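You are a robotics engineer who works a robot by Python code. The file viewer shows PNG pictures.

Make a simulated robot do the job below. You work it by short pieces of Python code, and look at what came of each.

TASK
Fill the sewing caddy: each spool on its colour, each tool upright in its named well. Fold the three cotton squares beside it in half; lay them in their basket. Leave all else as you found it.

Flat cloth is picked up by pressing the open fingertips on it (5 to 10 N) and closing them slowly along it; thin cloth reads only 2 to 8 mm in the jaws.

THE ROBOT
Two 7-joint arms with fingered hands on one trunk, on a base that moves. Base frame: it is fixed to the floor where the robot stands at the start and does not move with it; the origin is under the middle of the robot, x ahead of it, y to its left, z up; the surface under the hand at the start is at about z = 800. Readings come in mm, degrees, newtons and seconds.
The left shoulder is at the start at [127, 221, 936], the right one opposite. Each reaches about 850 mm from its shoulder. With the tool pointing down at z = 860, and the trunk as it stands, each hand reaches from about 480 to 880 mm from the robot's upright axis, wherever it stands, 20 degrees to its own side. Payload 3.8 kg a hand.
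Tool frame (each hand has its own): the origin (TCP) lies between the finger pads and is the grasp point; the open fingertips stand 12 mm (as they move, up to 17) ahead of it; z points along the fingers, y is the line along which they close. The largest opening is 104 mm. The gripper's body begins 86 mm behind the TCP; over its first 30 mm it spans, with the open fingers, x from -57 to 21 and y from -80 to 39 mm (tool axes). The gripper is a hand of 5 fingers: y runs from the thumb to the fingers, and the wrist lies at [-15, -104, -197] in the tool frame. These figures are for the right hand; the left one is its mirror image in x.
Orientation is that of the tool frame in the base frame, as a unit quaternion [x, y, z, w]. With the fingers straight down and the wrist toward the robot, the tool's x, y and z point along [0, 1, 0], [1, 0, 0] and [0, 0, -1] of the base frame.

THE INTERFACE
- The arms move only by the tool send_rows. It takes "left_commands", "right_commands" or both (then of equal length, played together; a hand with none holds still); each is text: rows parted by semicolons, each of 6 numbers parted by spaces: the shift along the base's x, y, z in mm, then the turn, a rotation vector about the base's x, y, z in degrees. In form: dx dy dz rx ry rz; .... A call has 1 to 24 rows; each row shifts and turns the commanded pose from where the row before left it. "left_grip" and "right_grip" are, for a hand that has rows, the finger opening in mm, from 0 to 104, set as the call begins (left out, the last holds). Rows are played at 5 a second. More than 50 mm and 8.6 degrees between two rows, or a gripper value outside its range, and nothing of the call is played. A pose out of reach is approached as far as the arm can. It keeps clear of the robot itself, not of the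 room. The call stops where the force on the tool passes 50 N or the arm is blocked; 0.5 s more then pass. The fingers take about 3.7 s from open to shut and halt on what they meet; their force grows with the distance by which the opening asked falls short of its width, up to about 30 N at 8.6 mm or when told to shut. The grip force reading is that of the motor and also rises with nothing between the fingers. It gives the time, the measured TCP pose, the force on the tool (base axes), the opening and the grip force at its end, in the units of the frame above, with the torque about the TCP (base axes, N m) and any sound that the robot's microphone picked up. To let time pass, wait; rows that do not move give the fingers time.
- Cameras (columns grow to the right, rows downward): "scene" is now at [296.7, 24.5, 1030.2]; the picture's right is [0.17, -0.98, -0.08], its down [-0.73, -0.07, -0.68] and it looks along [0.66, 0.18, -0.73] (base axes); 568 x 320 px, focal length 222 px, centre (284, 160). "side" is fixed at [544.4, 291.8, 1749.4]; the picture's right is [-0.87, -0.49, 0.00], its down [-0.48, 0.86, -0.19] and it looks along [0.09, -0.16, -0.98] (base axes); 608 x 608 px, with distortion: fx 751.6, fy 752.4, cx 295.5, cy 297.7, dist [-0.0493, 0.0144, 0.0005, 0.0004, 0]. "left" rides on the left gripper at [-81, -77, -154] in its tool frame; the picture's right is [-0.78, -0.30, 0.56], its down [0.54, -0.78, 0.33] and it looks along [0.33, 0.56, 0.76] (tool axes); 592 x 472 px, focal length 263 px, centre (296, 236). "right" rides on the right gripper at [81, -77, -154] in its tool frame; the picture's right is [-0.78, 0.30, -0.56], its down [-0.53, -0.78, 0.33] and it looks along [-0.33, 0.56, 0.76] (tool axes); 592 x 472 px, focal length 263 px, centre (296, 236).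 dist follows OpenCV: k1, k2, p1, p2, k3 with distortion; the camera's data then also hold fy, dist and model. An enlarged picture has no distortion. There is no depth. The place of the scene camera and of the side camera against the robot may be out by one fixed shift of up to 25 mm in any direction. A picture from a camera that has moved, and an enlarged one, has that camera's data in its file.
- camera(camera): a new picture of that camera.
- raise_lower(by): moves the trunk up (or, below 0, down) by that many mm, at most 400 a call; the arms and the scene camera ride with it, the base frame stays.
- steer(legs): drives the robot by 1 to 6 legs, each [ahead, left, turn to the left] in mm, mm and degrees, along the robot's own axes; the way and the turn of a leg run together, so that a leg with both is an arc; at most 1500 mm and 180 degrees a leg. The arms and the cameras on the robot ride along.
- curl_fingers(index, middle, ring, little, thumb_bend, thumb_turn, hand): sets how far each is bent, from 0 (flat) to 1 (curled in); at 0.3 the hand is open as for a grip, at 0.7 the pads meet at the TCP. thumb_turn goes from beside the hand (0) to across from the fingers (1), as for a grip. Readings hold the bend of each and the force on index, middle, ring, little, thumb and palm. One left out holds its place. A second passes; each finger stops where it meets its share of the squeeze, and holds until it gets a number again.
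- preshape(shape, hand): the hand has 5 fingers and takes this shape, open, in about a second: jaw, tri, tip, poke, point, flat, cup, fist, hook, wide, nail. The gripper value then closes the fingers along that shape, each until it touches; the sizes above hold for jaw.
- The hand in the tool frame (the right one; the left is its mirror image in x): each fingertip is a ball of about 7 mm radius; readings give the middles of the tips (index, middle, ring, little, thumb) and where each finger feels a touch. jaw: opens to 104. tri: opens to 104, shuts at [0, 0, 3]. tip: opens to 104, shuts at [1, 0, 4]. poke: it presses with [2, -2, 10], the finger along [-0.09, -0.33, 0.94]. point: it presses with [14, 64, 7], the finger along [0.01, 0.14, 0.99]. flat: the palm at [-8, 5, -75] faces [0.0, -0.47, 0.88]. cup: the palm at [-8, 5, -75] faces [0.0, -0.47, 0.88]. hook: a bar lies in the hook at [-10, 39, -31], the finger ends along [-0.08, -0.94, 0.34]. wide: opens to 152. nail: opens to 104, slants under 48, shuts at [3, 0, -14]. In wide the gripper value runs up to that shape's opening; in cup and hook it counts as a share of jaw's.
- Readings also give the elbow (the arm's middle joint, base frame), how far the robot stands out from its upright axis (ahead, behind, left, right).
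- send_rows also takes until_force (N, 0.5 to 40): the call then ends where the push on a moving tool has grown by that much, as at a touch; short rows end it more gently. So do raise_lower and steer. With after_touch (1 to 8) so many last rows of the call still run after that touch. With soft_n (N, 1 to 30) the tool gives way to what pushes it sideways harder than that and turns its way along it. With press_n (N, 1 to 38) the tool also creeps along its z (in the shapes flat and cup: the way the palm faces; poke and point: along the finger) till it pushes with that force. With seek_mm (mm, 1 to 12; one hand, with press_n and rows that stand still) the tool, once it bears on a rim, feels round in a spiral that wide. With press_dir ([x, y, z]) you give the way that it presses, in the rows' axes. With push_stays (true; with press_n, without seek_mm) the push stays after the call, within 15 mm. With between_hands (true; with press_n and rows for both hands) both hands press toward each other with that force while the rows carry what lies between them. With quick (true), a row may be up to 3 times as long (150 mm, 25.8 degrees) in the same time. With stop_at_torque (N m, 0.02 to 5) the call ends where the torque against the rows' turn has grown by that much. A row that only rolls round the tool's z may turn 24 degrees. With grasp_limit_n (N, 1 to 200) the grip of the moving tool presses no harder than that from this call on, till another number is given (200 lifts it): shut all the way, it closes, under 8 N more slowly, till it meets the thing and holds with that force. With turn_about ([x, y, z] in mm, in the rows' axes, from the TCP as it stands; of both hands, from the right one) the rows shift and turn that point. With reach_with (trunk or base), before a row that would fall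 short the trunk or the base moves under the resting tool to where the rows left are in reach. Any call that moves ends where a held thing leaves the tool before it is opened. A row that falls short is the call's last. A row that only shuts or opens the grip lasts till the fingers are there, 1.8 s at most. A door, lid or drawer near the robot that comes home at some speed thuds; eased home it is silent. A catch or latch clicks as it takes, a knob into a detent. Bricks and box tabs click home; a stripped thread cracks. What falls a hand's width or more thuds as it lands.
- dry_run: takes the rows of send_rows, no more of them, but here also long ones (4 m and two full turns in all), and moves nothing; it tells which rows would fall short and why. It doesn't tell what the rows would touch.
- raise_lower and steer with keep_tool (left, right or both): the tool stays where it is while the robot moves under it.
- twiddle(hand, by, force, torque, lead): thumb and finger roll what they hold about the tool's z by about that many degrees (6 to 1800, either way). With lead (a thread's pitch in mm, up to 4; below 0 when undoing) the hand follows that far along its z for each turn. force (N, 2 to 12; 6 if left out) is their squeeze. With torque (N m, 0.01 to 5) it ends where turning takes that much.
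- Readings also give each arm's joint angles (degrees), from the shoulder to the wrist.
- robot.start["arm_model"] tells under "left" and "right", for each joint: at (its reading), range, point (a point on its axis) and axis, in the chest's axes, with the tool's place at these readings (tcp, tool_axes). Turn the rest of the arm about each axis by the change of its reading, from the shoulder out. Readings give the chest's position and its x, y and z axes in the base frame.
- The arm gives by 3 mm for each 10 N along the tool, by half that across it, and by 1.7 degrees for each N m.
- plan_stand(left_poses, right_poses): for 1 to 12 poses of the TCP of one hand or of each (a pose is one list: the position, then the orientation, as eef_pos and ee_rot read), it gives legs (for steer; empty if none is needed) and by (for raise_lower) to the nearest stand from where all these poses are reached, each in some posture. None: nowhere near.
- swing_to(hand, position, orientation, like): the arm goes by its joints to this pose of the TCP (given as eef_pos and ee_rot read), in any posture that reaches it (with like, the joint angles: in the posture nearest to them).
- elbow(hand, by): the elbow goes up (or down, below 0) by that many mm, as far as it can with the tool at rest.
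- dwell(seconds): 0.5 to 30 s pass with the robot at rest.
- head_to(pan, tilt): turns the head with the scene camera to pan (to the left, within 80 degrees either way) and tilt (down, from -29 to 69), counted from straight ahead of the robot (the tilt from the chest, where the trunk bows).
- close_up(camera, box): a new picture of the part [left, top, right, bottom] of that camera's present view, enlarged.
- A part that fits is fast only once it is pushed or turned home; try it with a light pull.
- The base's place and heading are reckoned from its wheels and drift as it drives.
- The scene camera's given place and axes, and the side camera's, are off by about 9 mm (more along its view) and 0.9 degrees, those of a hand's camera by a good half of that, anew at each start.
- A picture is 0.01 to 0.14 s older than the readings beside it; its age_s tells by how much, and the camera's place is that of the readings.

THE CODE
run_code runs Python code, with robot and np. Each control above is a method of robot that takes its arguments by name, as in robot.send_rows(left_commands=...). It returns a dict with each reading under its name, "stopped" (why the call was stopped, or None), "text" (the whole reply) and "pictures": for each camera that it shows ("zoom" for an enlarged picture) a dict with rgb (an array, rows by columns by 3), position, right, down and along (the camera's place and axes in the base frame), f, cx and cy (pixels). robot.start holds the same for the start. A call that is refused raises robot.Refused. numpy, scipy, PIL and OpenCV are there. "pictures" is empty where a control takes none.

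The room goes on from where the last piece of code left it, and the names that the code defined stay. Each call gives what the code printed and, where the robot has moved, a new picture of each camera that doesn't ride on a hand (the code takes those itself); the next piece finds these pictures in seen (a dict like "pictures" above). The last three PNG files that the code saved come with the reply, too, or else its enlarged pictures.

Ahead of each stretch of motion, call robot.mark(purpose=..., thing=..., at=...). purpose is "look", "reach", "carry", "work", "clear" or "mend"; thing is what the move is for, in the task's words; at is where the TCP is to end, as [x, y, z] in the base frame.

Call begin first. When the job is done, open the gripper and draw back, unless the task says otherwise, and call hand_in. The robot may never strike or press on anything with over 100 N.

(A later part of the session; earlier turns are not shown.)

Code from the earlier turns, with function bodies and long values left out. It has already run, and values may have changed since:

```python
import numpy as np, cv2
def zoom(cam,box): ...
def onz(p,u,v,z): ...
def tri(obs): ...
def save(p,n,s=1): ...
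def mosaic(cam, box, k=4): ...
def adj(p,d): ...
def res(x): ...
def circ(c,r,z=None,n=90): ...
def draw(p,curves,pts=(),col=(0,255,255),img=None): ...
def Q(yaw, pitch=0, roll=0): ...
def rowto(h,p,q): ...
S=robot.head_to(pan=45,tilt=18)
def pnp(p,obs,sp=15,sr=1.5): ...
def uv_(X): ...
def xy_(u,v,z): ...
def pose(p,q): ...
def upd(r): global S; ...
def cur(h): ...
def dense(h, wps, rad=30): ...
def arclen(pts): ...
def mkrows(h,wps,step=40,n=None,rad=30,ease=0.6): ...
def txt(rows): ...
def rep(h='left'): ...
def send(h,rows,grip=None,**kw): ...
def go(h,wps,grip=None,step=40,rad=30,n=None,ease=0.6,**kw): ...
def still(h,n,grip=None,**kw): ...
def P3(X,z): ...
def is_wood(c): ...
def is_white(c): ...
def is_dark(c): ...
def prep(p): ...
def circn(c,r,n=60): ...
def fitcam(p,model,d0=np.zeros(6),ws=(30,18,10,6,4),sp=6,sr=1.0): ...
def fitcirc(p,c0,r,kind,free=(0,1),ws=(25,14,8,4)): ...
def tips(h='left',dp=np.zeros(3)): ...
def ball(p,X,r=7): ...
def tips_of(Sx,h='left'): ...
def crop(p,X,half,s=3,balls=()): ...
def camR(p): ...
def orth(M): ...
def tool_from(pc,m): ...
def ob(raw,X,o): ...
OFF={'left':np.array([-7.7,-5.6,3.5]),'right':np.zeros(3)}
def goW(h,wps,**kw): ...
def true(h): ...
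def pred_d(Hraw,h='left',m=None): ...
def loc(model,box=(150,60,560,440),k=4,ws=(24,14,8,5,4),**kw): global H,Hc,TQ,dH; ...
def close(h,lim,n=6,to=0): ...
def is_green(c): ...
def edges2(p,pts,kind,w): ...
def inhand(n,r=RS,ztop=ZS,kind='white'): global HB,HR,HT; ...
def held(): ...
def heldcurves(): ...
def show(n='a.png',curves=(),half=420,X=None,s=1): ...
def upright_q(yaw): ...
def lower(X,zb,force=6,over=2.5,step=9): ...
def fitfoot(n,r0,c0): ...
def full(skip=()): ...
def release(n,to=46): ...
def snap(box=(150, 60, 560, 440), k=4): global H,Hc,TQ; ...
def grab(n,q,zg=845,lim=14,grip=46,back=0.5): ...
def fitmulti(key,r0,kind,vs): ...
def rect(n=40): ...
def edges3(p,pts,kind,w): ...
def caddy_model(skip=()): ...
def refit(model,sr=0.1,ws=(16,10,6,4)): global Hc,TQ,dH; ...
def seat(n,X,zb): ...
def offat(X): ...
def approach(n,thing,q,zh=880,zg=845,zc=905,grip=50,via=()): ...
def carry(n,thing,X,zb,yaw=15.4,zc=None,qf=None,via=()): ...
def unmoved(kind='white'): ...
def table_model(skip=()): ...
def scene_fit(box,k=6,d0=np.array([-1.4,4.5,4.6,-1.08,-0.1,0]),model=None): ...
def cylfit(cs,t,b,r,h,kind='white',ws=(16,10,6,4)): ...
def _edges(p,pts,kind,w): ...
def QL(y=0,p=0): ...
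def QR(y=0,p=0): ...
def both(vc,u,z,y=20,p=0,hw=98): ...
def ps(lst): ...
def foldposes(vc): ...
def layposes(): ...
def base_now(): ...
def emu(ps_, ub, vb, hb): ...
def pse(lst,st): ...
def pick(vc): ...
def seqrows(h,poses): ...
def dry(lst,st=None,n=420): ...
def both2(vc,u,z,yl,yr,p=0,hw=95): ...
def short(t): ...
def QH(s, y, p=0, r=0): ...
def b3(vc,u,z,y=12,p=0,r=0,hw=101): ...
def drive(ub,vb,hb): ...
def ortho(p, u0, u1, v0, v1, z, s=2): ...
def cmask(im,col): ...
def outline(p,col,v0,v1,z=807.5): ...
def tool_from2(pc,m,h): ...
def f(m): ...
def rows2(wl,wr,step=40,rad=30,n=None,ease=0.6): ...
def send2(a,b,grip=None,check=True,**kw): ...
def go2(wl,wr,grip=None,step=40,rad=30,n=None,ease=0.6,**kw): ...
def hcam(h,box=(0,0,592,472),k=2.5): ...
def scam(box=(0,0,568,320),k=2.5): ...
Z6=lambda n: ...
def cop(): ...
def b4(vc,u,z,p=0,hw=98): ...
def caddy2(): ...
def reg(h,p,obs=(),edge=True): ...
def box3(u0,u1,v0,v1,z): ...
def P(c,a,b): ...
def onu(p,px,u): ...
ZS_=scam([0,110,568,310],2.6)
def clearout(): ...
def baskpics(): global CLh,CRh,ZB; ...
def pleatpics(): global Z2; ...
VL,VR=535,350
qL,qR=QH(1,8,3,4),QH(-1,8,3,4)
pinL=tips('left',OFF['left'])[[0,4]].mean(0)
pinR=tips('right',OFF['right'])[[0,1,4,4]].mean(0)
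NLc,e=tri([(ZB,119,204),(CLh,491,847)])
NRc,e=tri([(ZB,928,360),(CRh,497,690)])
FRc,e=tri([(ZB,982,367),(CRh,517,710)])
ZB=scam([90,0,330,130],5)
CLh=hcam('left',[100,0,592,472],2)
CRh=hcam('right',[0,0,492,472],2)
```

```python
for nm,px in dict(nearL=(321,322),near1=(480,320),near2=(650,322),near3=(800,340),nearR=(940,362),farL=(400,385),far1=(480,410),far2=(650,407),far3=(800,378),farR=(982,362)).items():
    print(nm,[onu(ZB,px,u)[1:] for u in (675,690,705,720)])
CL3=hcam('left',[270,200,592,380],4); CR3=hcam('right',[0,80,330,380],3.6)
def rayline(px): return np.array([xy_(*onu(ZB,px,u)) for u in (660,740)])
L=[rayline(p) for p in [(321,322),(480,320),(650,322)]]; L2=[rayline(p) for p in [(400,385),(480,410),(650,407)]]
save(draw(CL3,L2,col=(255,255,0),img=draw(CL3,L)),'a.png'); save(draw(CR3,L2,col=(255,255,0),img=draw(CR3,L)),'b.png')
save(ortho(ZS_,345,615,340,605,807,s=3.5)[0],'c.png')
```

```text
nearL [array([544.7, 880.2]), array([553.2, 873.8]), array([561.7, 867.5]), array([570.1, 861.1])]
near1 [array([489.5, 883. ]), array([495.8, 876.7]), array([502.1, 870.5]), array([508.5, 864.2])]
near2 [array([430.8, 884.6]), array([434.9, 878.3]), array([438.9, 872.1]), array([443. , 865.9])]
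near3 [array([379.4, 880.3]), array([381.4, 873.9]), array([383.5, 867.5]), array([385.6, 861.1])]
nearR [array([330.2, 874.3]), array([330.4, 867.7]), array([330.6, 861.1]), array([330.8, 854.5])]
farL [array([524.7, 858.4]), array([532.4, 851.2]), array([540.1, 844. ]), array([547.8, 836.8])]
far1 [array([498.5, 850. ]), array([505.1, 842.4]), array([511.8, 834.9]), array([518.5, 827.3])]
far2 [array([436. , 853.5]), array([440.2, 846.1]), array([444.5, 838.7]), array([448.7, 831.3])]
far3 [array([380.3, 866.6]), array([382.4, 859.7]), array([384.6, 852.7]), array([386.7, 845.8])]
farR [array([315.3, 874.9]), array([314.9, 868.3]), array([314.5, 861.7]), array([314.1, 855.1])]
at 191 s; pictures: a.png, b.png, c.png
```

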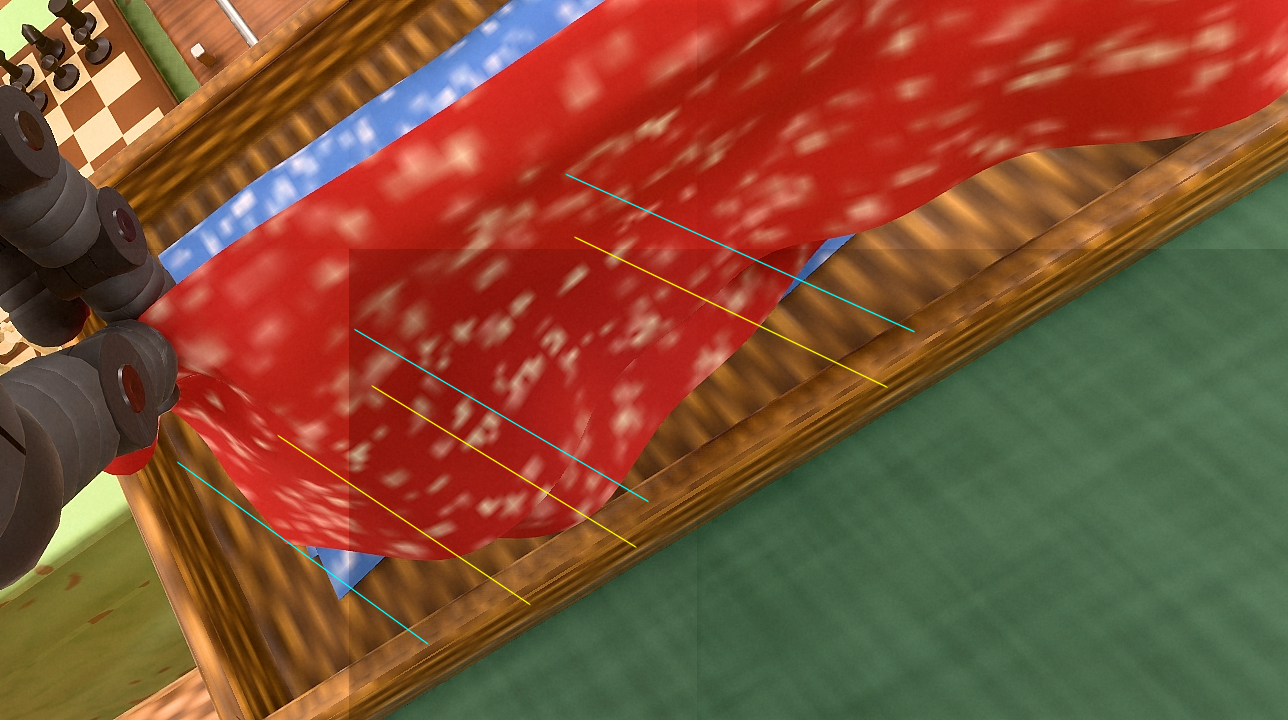

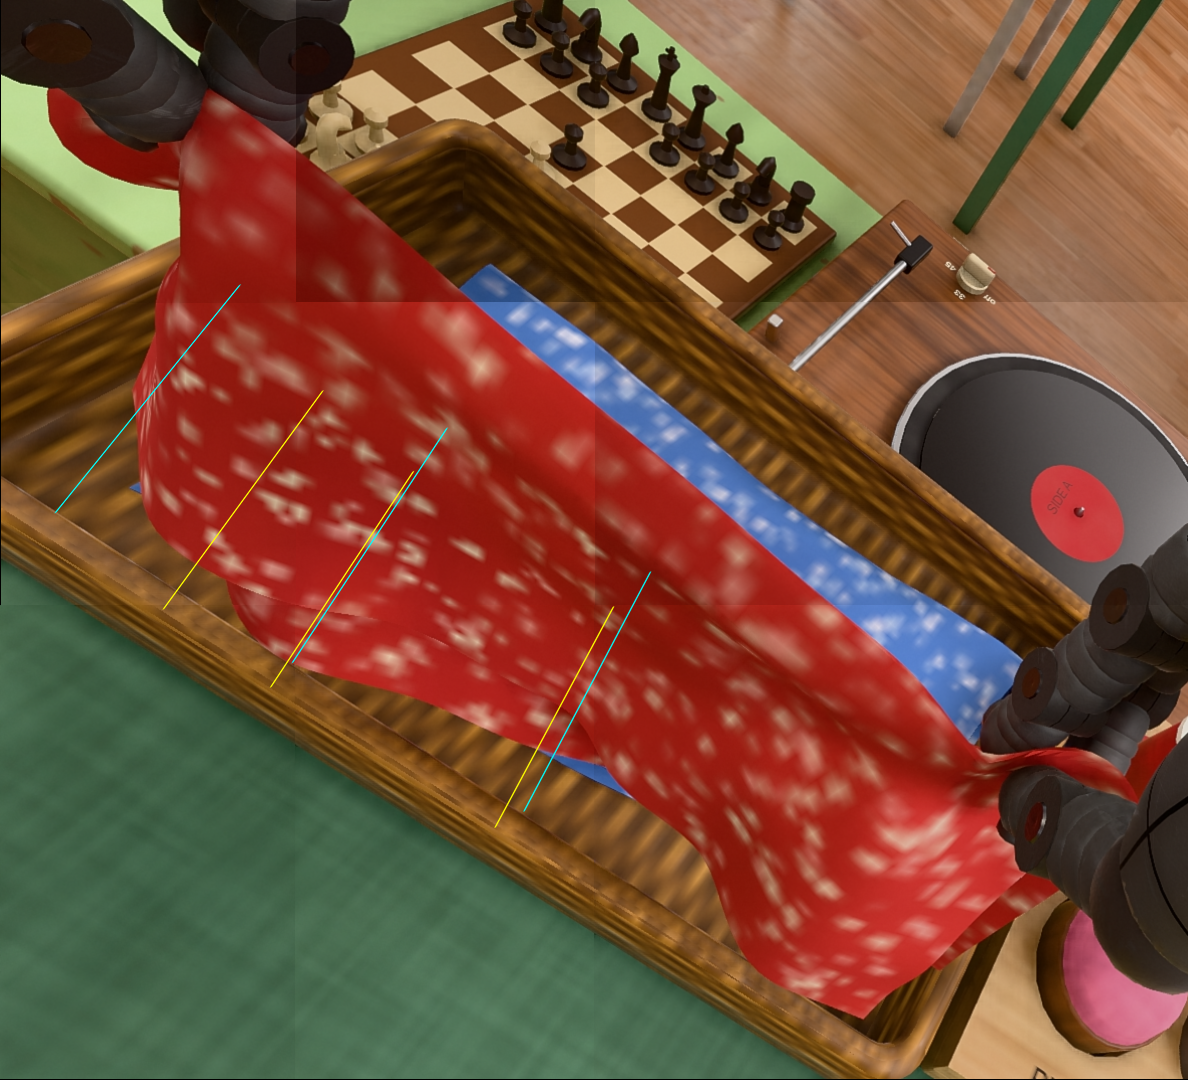

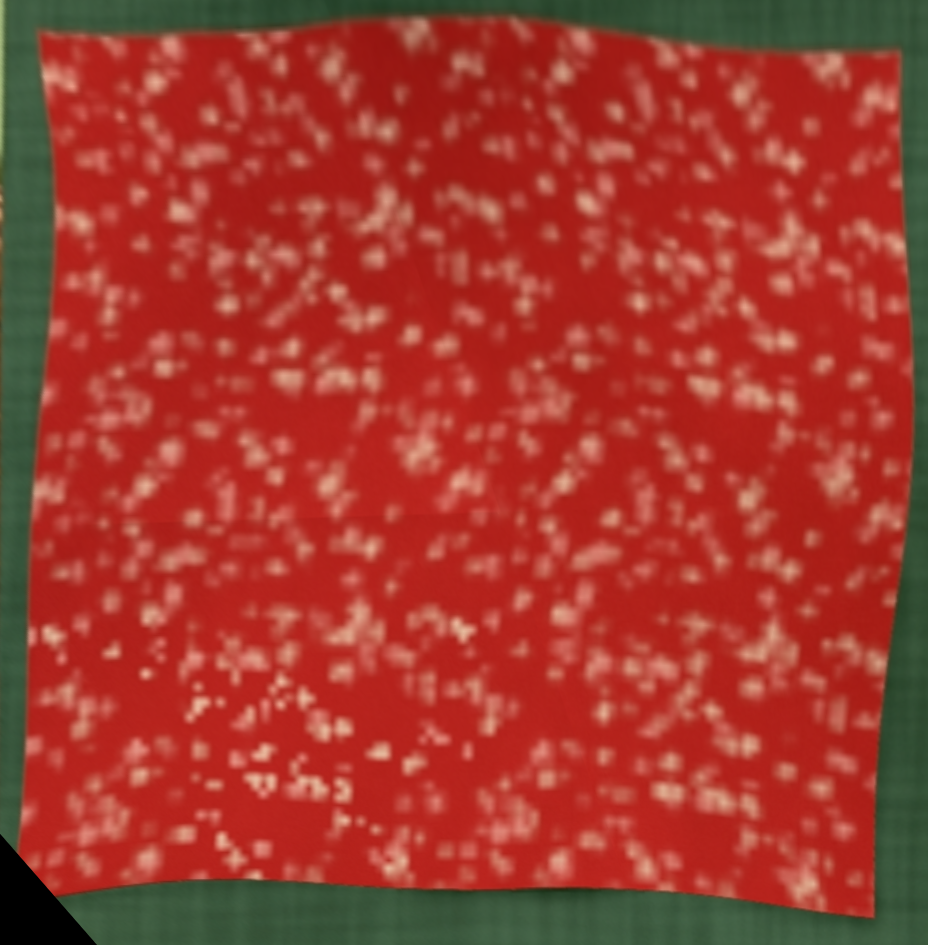

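```python
p=robot.camera(camera='scene')['pictures']['scene']
from PIL import Image
Image.fromarray(p['rgb']).resize((1136,640),Image.LANCZOS).save('s.png')
p=robot.camera(camera='left')['pictures']['left']
Image.fromarray(p['rgb']).resize((1184,944),Image.LANCZOS).save('l.png')
p=robot.camera(camera='right')['pictures']['right']
Image.fromarray(p['rgb']).resize((1184,944),Image.LANCZOS).save('r.png')
```

```text
at 191 s; pictures: s.png, l.png, r.png
```

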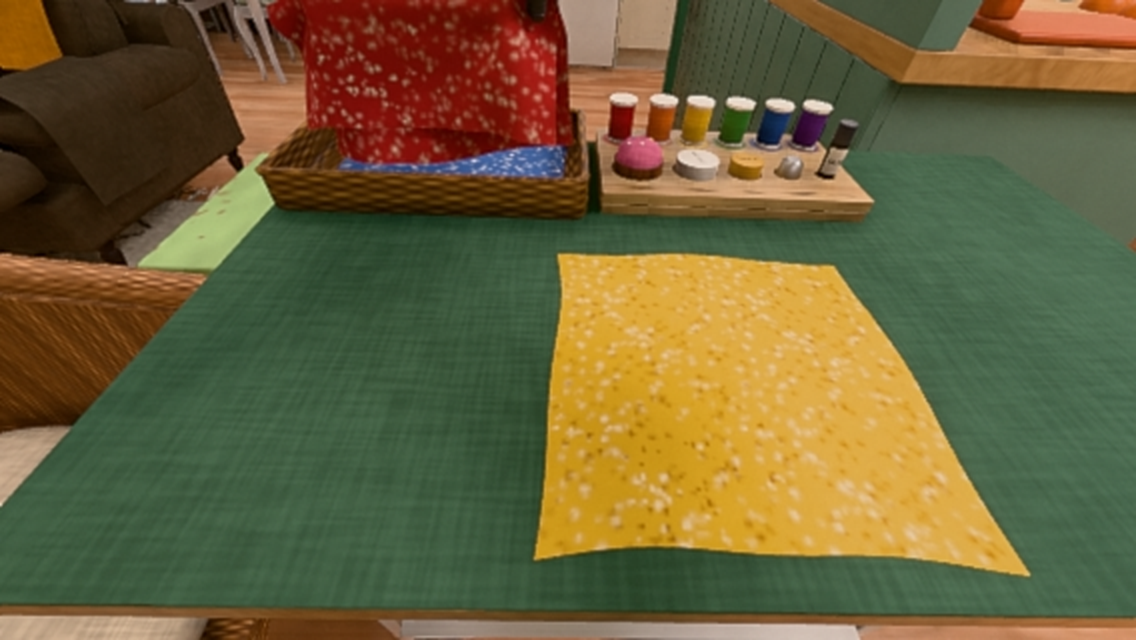

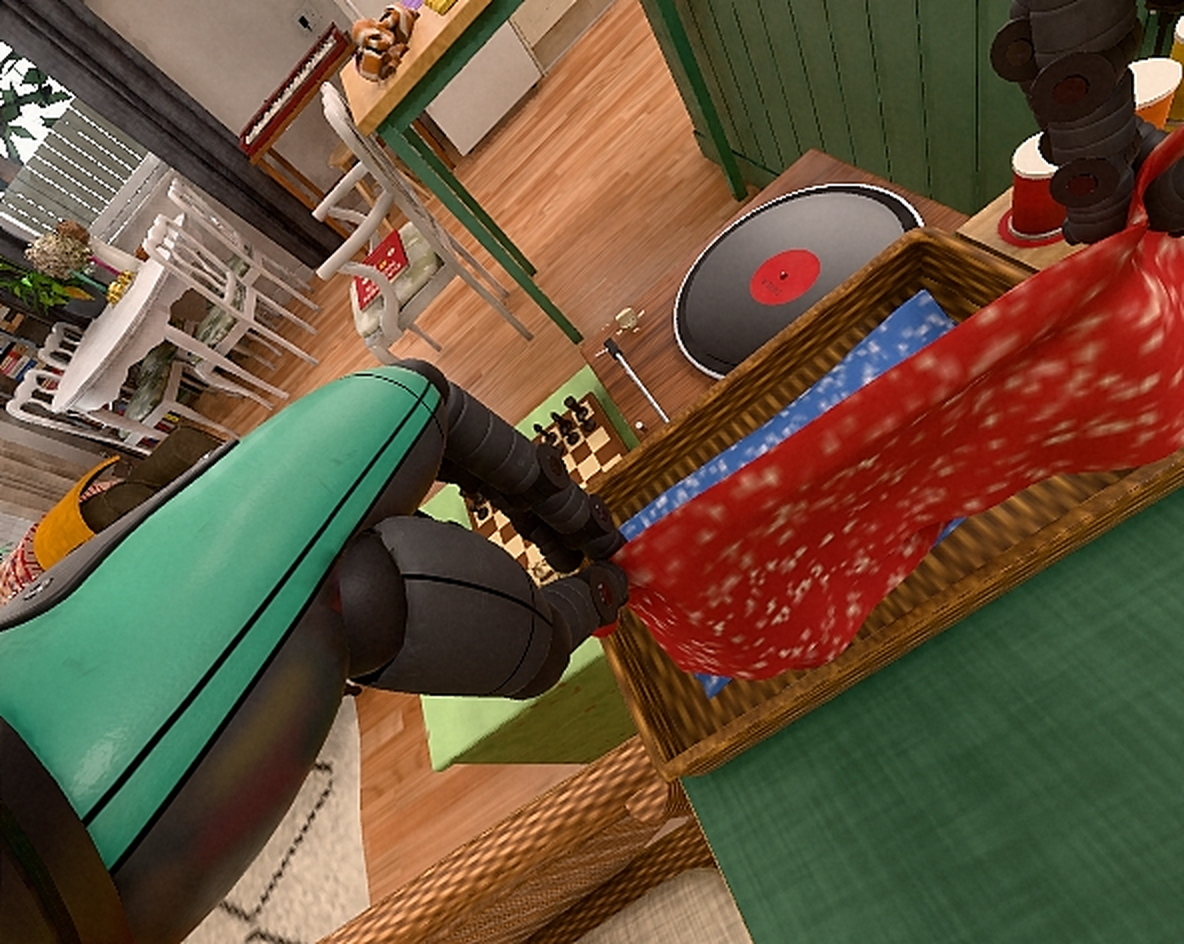

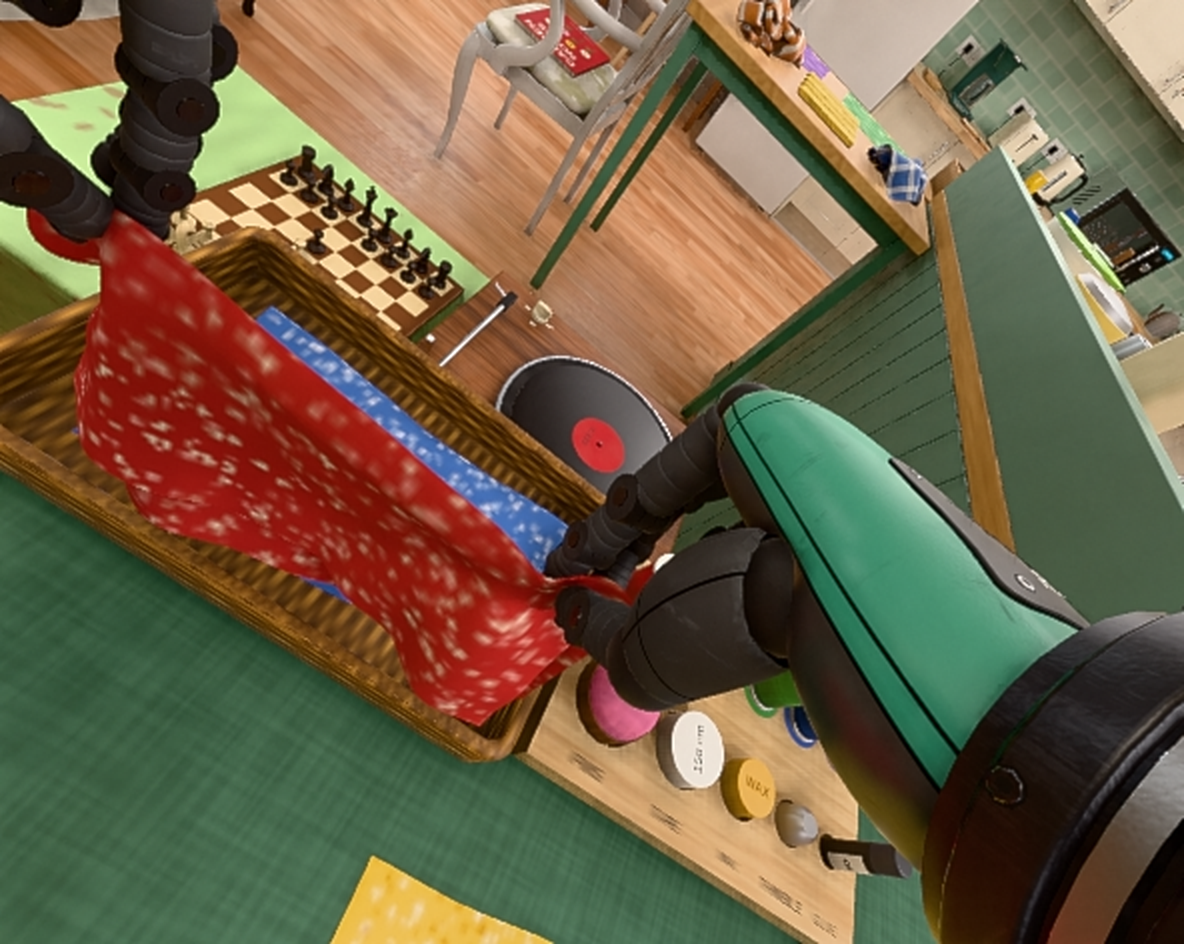

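```python
ZB=scam([130,0,310,110],6); save(ZB,'a.png')
CLh=hcam('left',[280,200,592,400],3.5); save(CLh,'b.png')
CRh=hcam('right',[0,80,320,400],3); save(CRh,'c.png')
print(uv_(ZB['position']),uv_(true('left')),uv_(true('right')))
print(np.round([uv_(t) for t in tips('left',OFF['left'])]),np.round([uv_(t) for t in tips('right',OFF['right'])]))
```

```text
[ 286.5  325.6 1045.4] [700.3 535.4 982.3] [700.5 350.1 976.7]
[[ 707.  529.  978.]
 [ 706.  546.  981.]
 [ 697.  565. 1045.]
 [ 697.  578. 1050.]
 [ 698.  533.  982.]] [[ 700.  359.  974.]
 [ 706.  342.  975.]
 [ 696.  320. 1040.]
 [ 696.  307. 1044.]
 [ 690.  349.  975.]]
at 191 s; pictures: a.png, b.png, c.png
```

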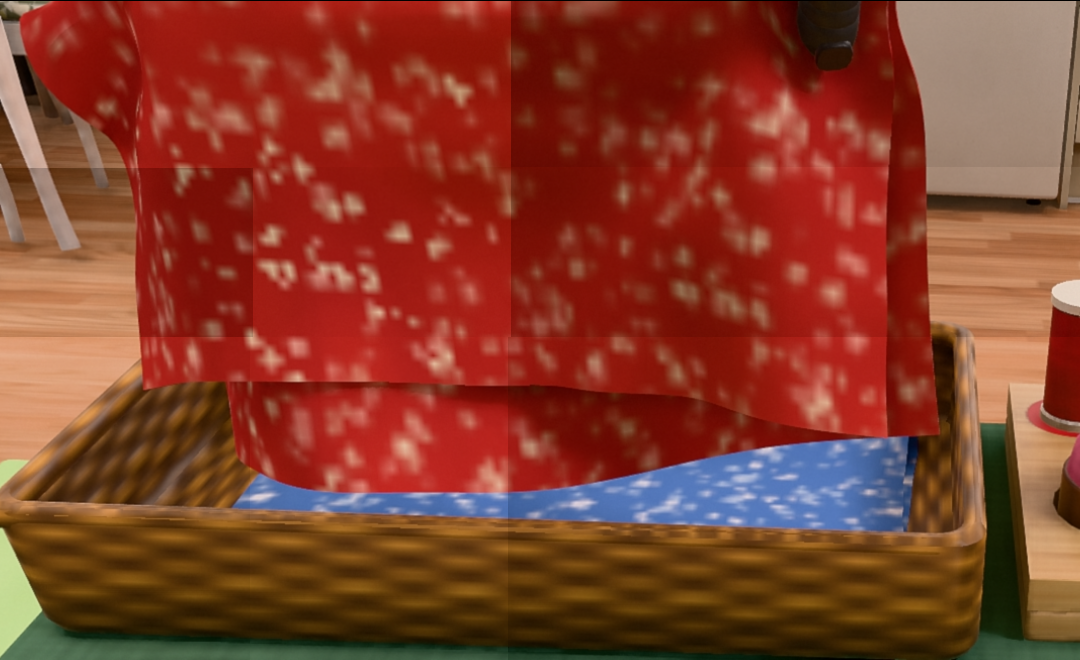

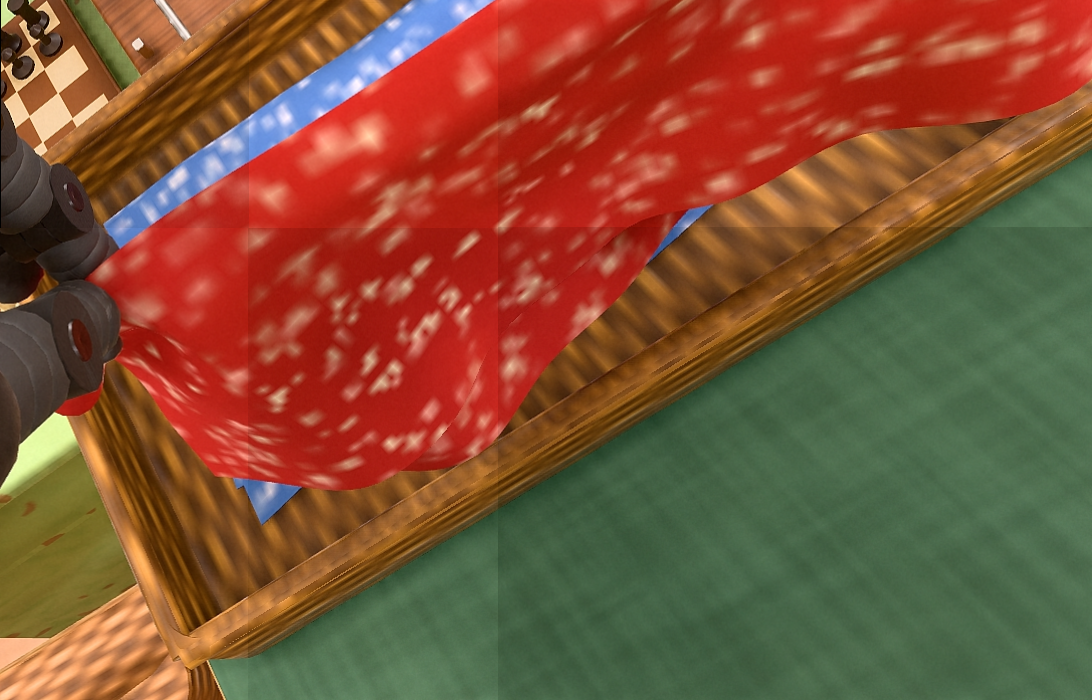

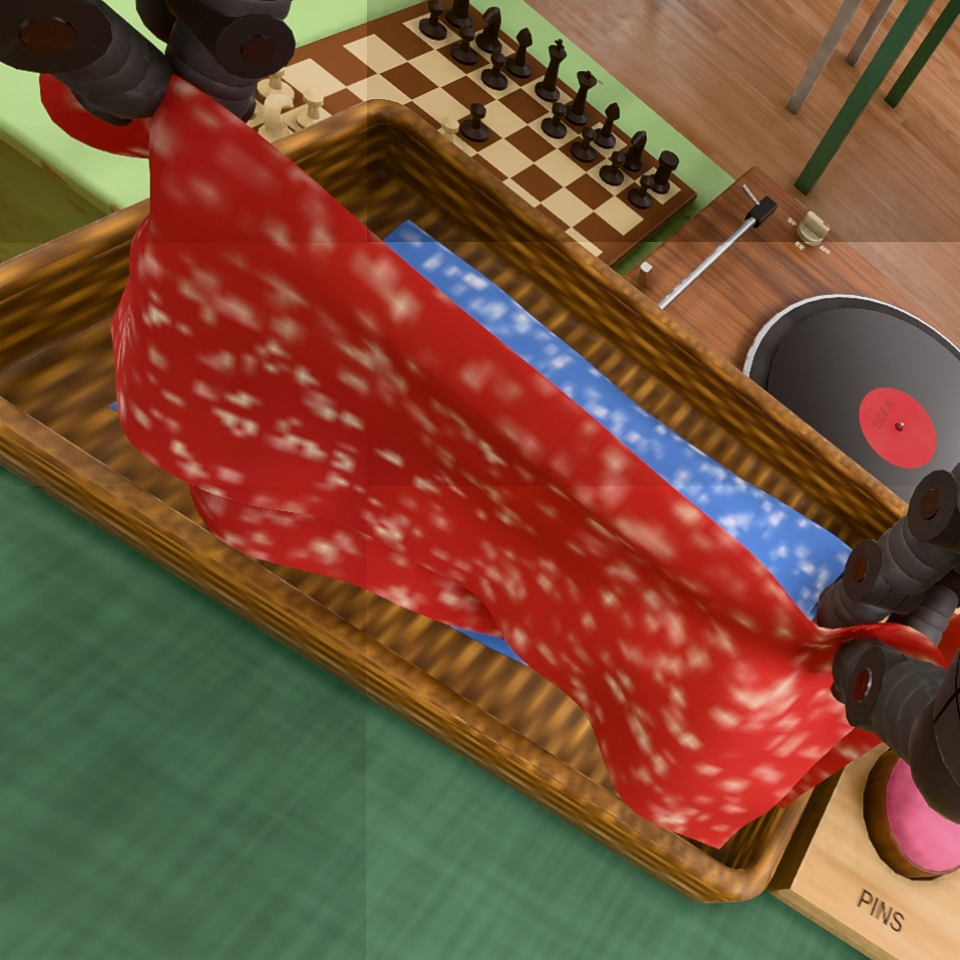

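```python
def dens(pl,n=30):
    pl=np.array(pl,float); return np.vstack([np.linspace(a,b,n,endpoint=False) for a,b in zip(pl[:-1],pl[1:])]+[pl[-1:]])
def match(pa,A,pb,B):
    Bd=dens(B); out=[]
    for a in A:
        res=[tri([(pa,*a),(pb,*b)]) for b in Bd]; e=[r[1][0] for r in res]; i=int(np.argmin(e)); out.append(np.r_[uv_(res[i][0]),e[i]])
    return np.round(out,1)
nS=[(143,388),(230,382),(400,382),(540,385),(700,400),(790,425),(887,436)]
nL=[(215,473),(340,489),(400,470),(445,435),(495,345),(560,290),(640,222),(700,207),(780,175),(860,135),(1000,120),(1092,88)]
fS=[(237,458),(260,475),(300,488),(400,492),(510,491),(600,480),(700,460),(800,441),(938,435)]
fL=[(400,470),(450,468),(497,440),(550,365),(650,265),(685,212)]
nR=[(115,350),(125,440),(190,483),(300,510),(400,560),(490,600),(510,645),(590,720),(610,790),(720,848)]
fR=[(190,483),(200,520),(250,557),(340,578),(440,622),(497,636)]
print('near L',match(CLh,nL,ZB,nS)); print('far L',match(CLh,fL,ZB,fS)); print('near R',match(CRh,nR,ZB,nS)); print('far R',match(CRh,fR,ZB,fS))
print('blue corner',uv_(onz(CLh,262,522,818)),uv_(onz(CLh,680,235,818)),uv_(onz(CRh,407,221,820)))
print('far-left corner rays',[onu(ZB,(237,458),u) for u in (680,700,720,740)])
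```

```text
near L [[698.9 558.2 869.6   0. ]
 [674.7 527.5 881.7   0.1]
 [670.1 512.4 884.7   0.2]
 [671.3 498.6 884.7   0. ]
 [683.2 476.  880.7   0.3]
 [685.7 455.9 880.1   0.3]
 [688.8 431.6 879.    0.2]
 [683.5 420.6 880.8   0.1]
 [679.6 404.2 881.5   0.1]
 [677.5 387.  881.4   0.1]
 [664.8 369.2 883.2   0. ]
 [661.2 353.5 881.6   0.2]]
far L [[678.  516.7 851.5   0. ]
 [671.5 505.3 852.6   0.1]
 [671.1 491.1 852.8   0.2]
 [680.3 468.3 848.7   0.2]
 [687.5 431.9 848.9   0.2]
 [693.6 416.3 849.2   0.1]]
near R [[688.1 551.  874.3   0.1]
 [667.8 524.5 884.5   0.1]
 [667.4 506.2 885.9   0.3]
 [677.8 484.7 882.6   0.4]
 [681.9 456.8 881.7   0.3]
 [687.4 430.8 879.7   0.2]
 [679.1 417.8 882.5   0.3]
 [674.1 386.1 882.9   0.2]
 [660.9 369.7 885.    0.1]
 [665.6 330.4 878.    0. ]]
far R [[675.3 518.6 853.9   0. ]
 [668.3 508.1 854.9   0.1]
 [667.3 491.6 854.6   0. ]
 [677.1 470.9 850.1   0.2]
 [682.6 440.2 849.8   0.2]
 [688.7 424.2 849.7   0.2]]
blue corner [694.9 567.8 818. ] [698.  414.9 818. ] [816.9 568.  820. ]
far-left corner rays [array([680. , 527.8, 857.3]), array([700. , 538.1, 847.7]), array([720. , 548.3, 838.1]), array([740. , 558.6, 828.6])]
at 191 s; pictures: none, as the robot has not moved
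```

```python
print('lobe',onu(ZB,(22,25),700))
VL,VR=541,356
robot.mark(purpose='carry',thing='red cotton square',at=list(xy_(708,VL,922)-OFF['left']))
r=go2([(xy_(713,VL,957),None),(xy_(731,VL,939),None),(xy_(709,VL,923),None)],[(xy_(713,VR,955),None),(xy_(726,VR,940),None),(xy_(716,VR,926),None)],n=11,rad=8,ease=0.3)
ZB=scam([130,0,310,110],6); save(ZB,'a.png')
CLh=hcam('left',[240,140,592,420],3); save(CLh,'b.png')
CRh=hcam('right',[0,80,340,400],3); save(CRh,'c.png')
```

```text
lobe [700.  555.8 962.1]
left t 193.6 pos [545.5, 717.9, 917.9] F [0.5, 0.0, 0.4] w 0.0 ff [0.1, 0.0, 0.0, 0.1, 0.1, 0.1] stop None
right t 193.6 pos [601.2, 545.1, 916.8] F [-0.2, 0.2, 0.0] w 3.5 ff [0.0, 0.0, 0.0, 0.0, 0.1, 0.1] stop None
uv [708.7 540.9 922.7] [716.5 355.9 925.9]
at 194 s; pictures: scene, side, a.png, b.png, c.png
```

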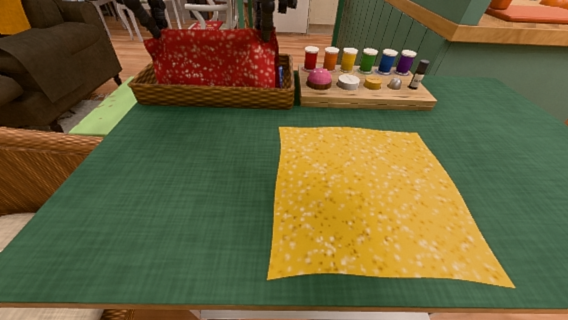

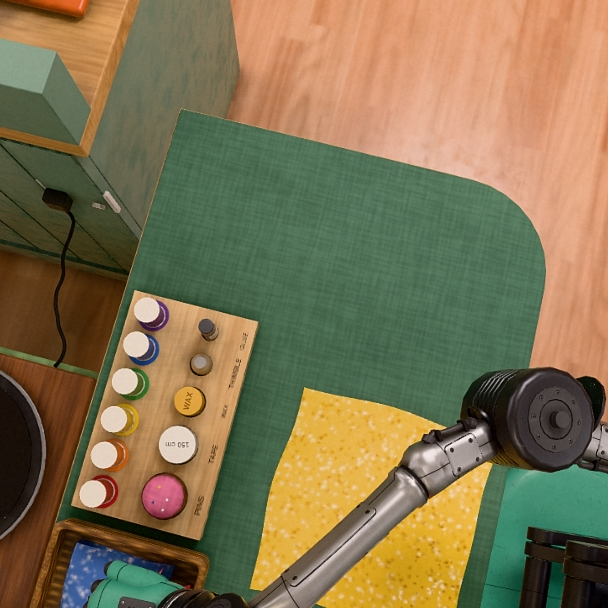

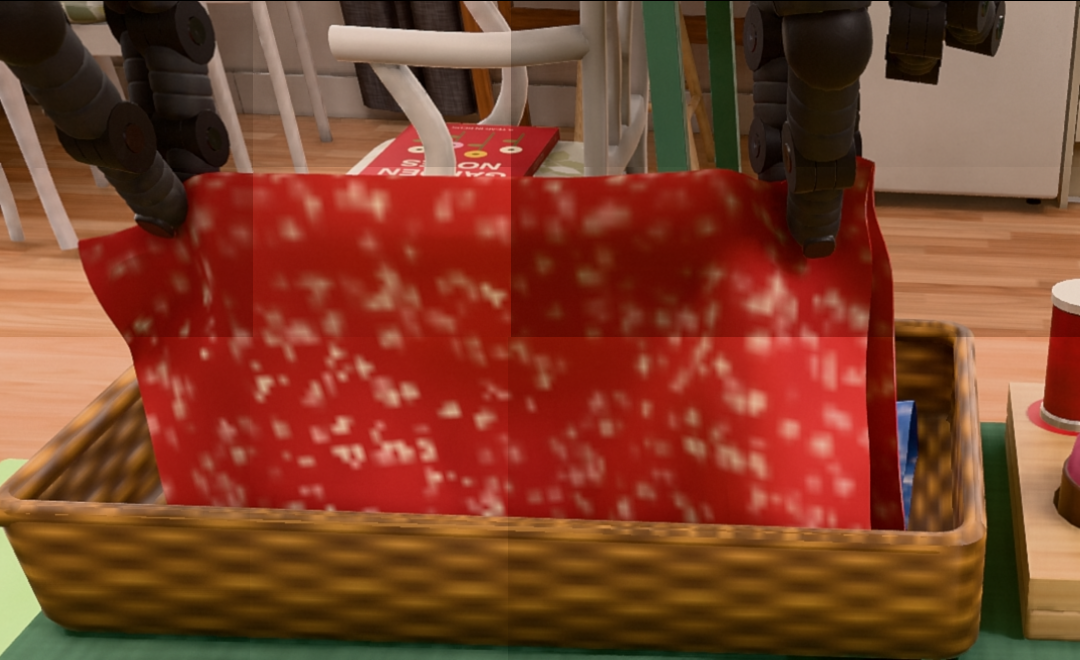

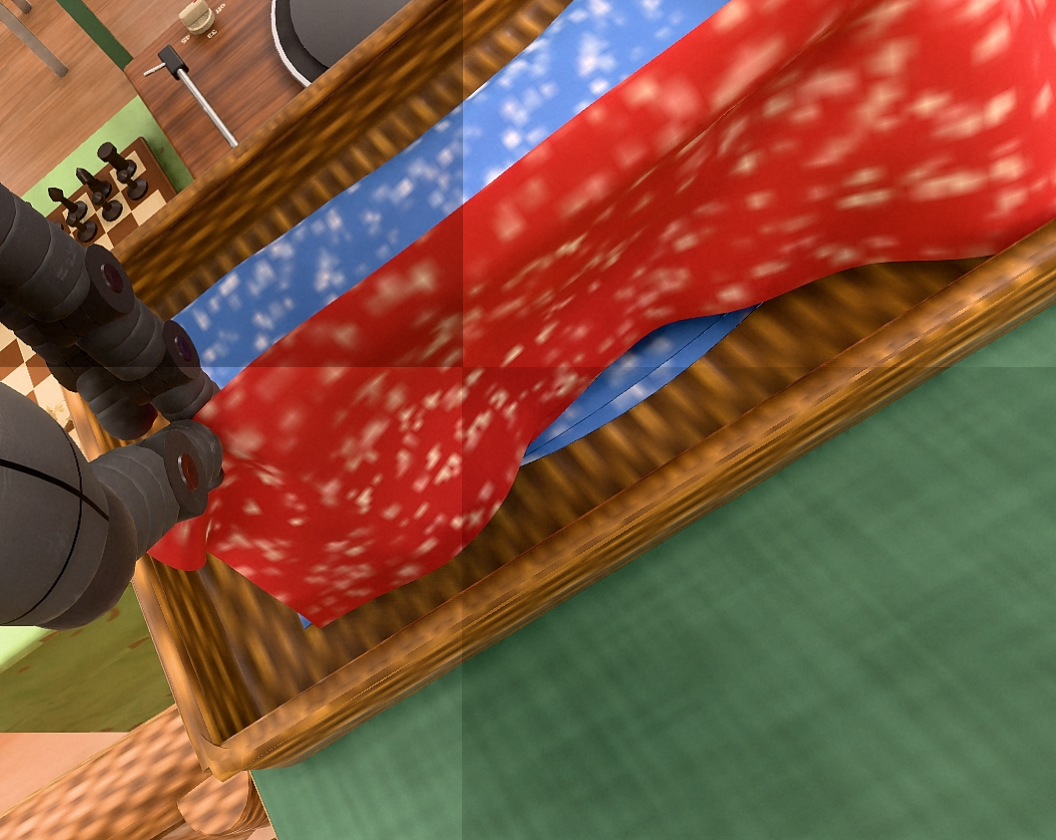

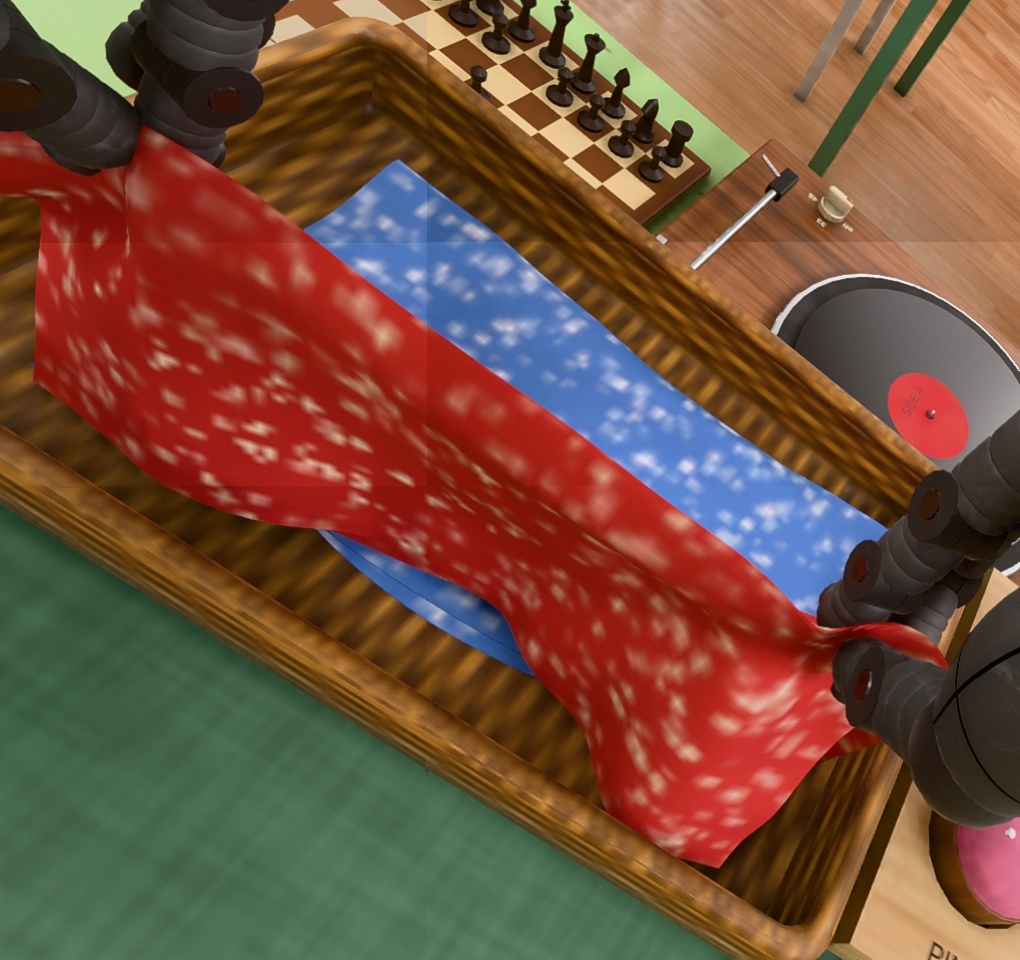

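```python
print(uv_(onz(CLh,320,626,820)),uv_(onz(CRh,35,380,820)),uv_(onz(CRh,718,867,826)),uv_(onz(CLh,660,328,823)))
qL,qR=QH(1,8,8,4),QH(-1,8,8,4)
robot.mark(purpose='carry',thing='red cotton square',at=list(xy_(790,VL,846)-OFF['left']))
r=go2([(xy_(749,VL,904),None),(xy_(777,VL,872),None),(xy_(789,VL,846),qL)],[(xy_(750,VR,903),None),(xy_(777,VR,871),None),(xy_(789,VR,846),qR)],n=11,rad=15,ease=0.3)
ZB=scam([130,0,310,110],6); save(ZB,'a.png')
CLh=hcam('left',[200,60,592,472],2.4); save(CLh,'b.png')
CRh=hcam('right',[0,60,392,472],2.4); save(CRh,'c.png')
```

```text
[691.2 562.  820. ] [687.4 562.  820. ] [677.1 333.6 826. ] [706.8 431.  823. ]
left t 196.6 pos [623.2, 739.5, 841.0] F [0.4, -0.5, 0.2] w 0.0 ff [0.0, 0.0, 0.0, 0.1, 0.0, 0.0] stop None
right t 196.6 pos [671.3, 564.4, 836.5] F [-0.2, 0.7, 0.2] w 3.5 ff [0.0, 0.1, 0.0, 0.1, 0.1, 0.0] stop None
uv [789.4 541.1 845.8] [789.2 355.9 845.6]
at 197 s; pictures: scene, side, a.png, b.png, c.png
```

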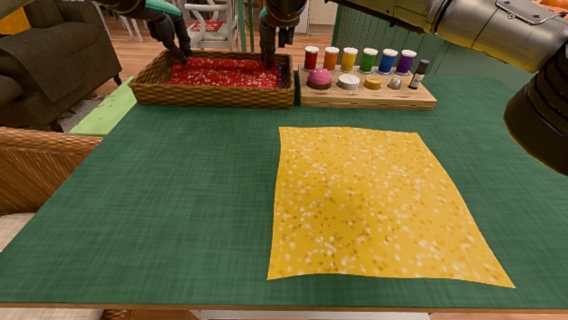

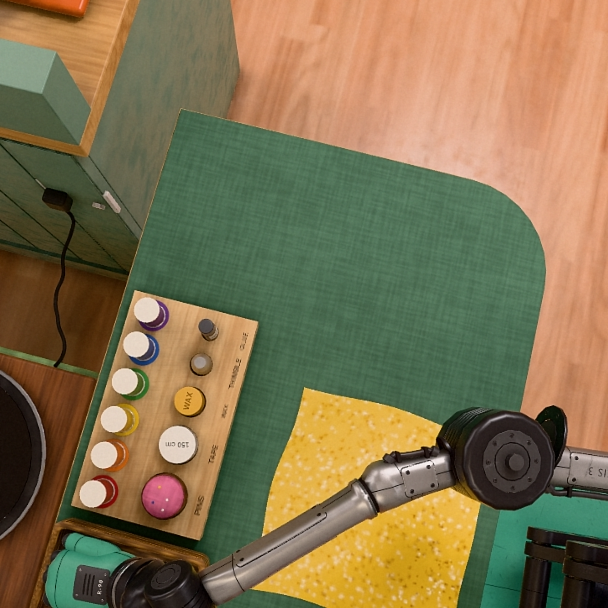

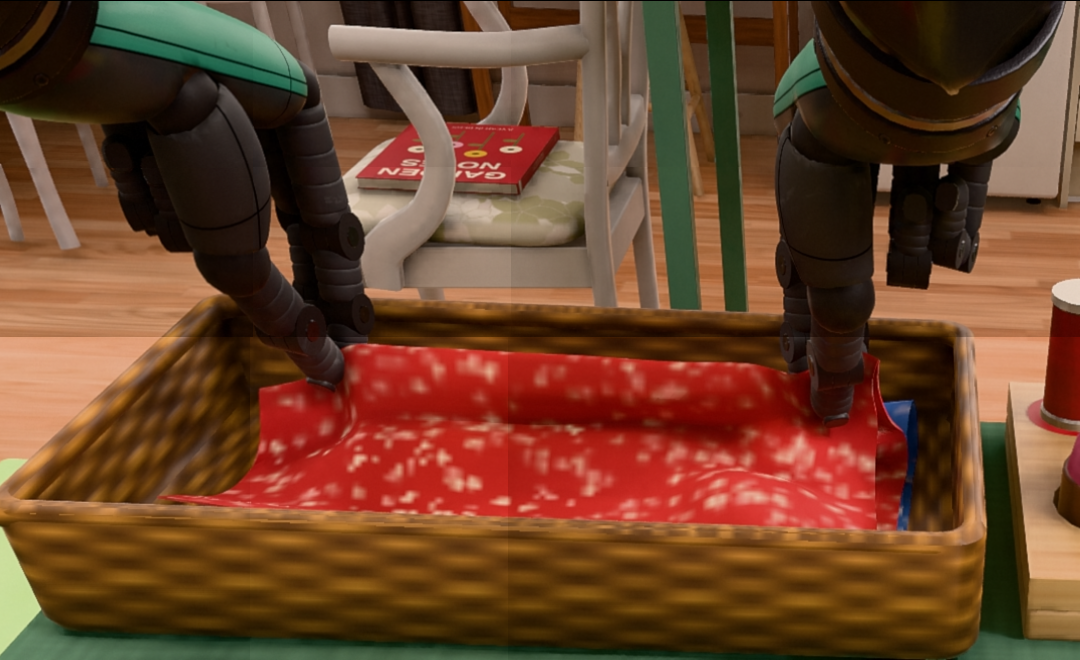

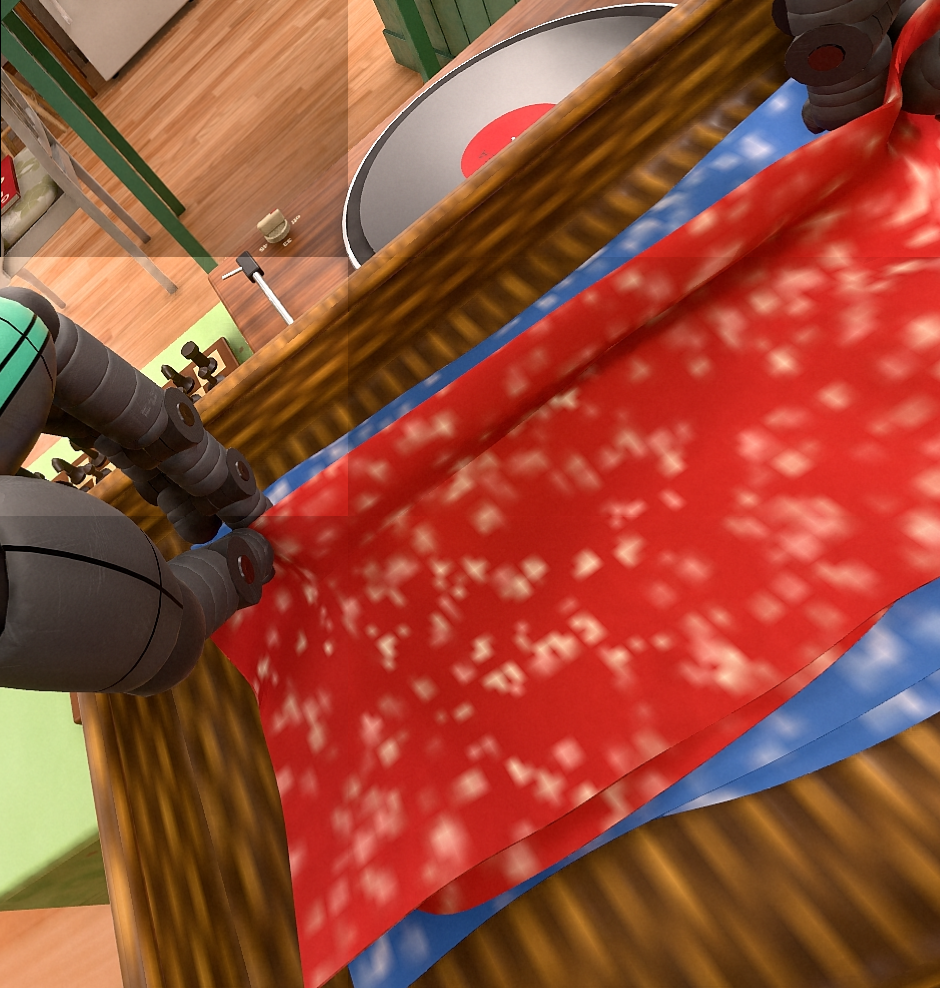

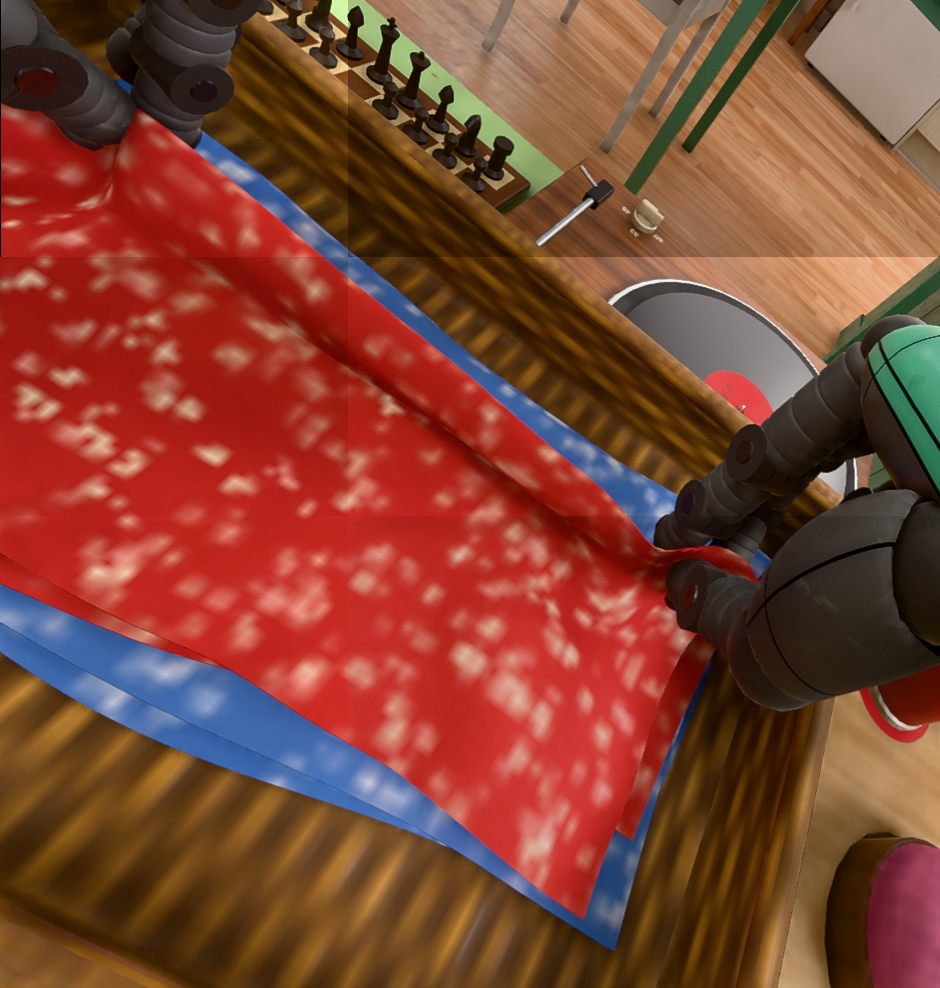

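```python
X,e=tri([(CLh,305,988),(ZB,160,497)]); print('top left corner',uv_(X),e)
X,e=tri([(CLh,213,642),(ZB,260,388)]); print('fold left end',uv_(X),e)
for nm,px in dict(roll_end=(420,911),roll=(470,907),low_mid=(650,800),top_mid=(630,772),cross=(890,607),bluecorner=(355,985)).items(): print(nm,uv_(onz(CLh,*px,822)))
for nm,px in dict(topR=(585,917),lowR=(632,838),blueR=(615,950)).items(): print(nm,uv_(onz(CRh,*px,822)))
z=zoom('left',[300,372,450,472]); save(z,'a.png',1.8)
z2=scam([145,60,205,100],16); save(z2,'b.png')
print(uv_(CLh['position']))
```

```text
top left corner [703.8 570.1 831.3] [0.33647769956403734, 0.3364776995638249]
fold left end [776.4 560.7 837.8] [0.35238989687135164, 0.35238989687136935]
roll_end [706.5 544.4 822. ]
roll [703.2 534.3 822. ]
low_mid [704.2 493.  822. ]
top_mid [709.3 492.9 822. ]
cross [711.5 438.6 822. ]
bluecorner [701.1 564.3 822. ]
topR [704.3 337.1 822. ]
lowR [723.  333.1 822. ]
blueR [701.8 326.9 822. ]
[690.4 485.3 980.9]
at 197 s; pictures: a.png, b.png
```

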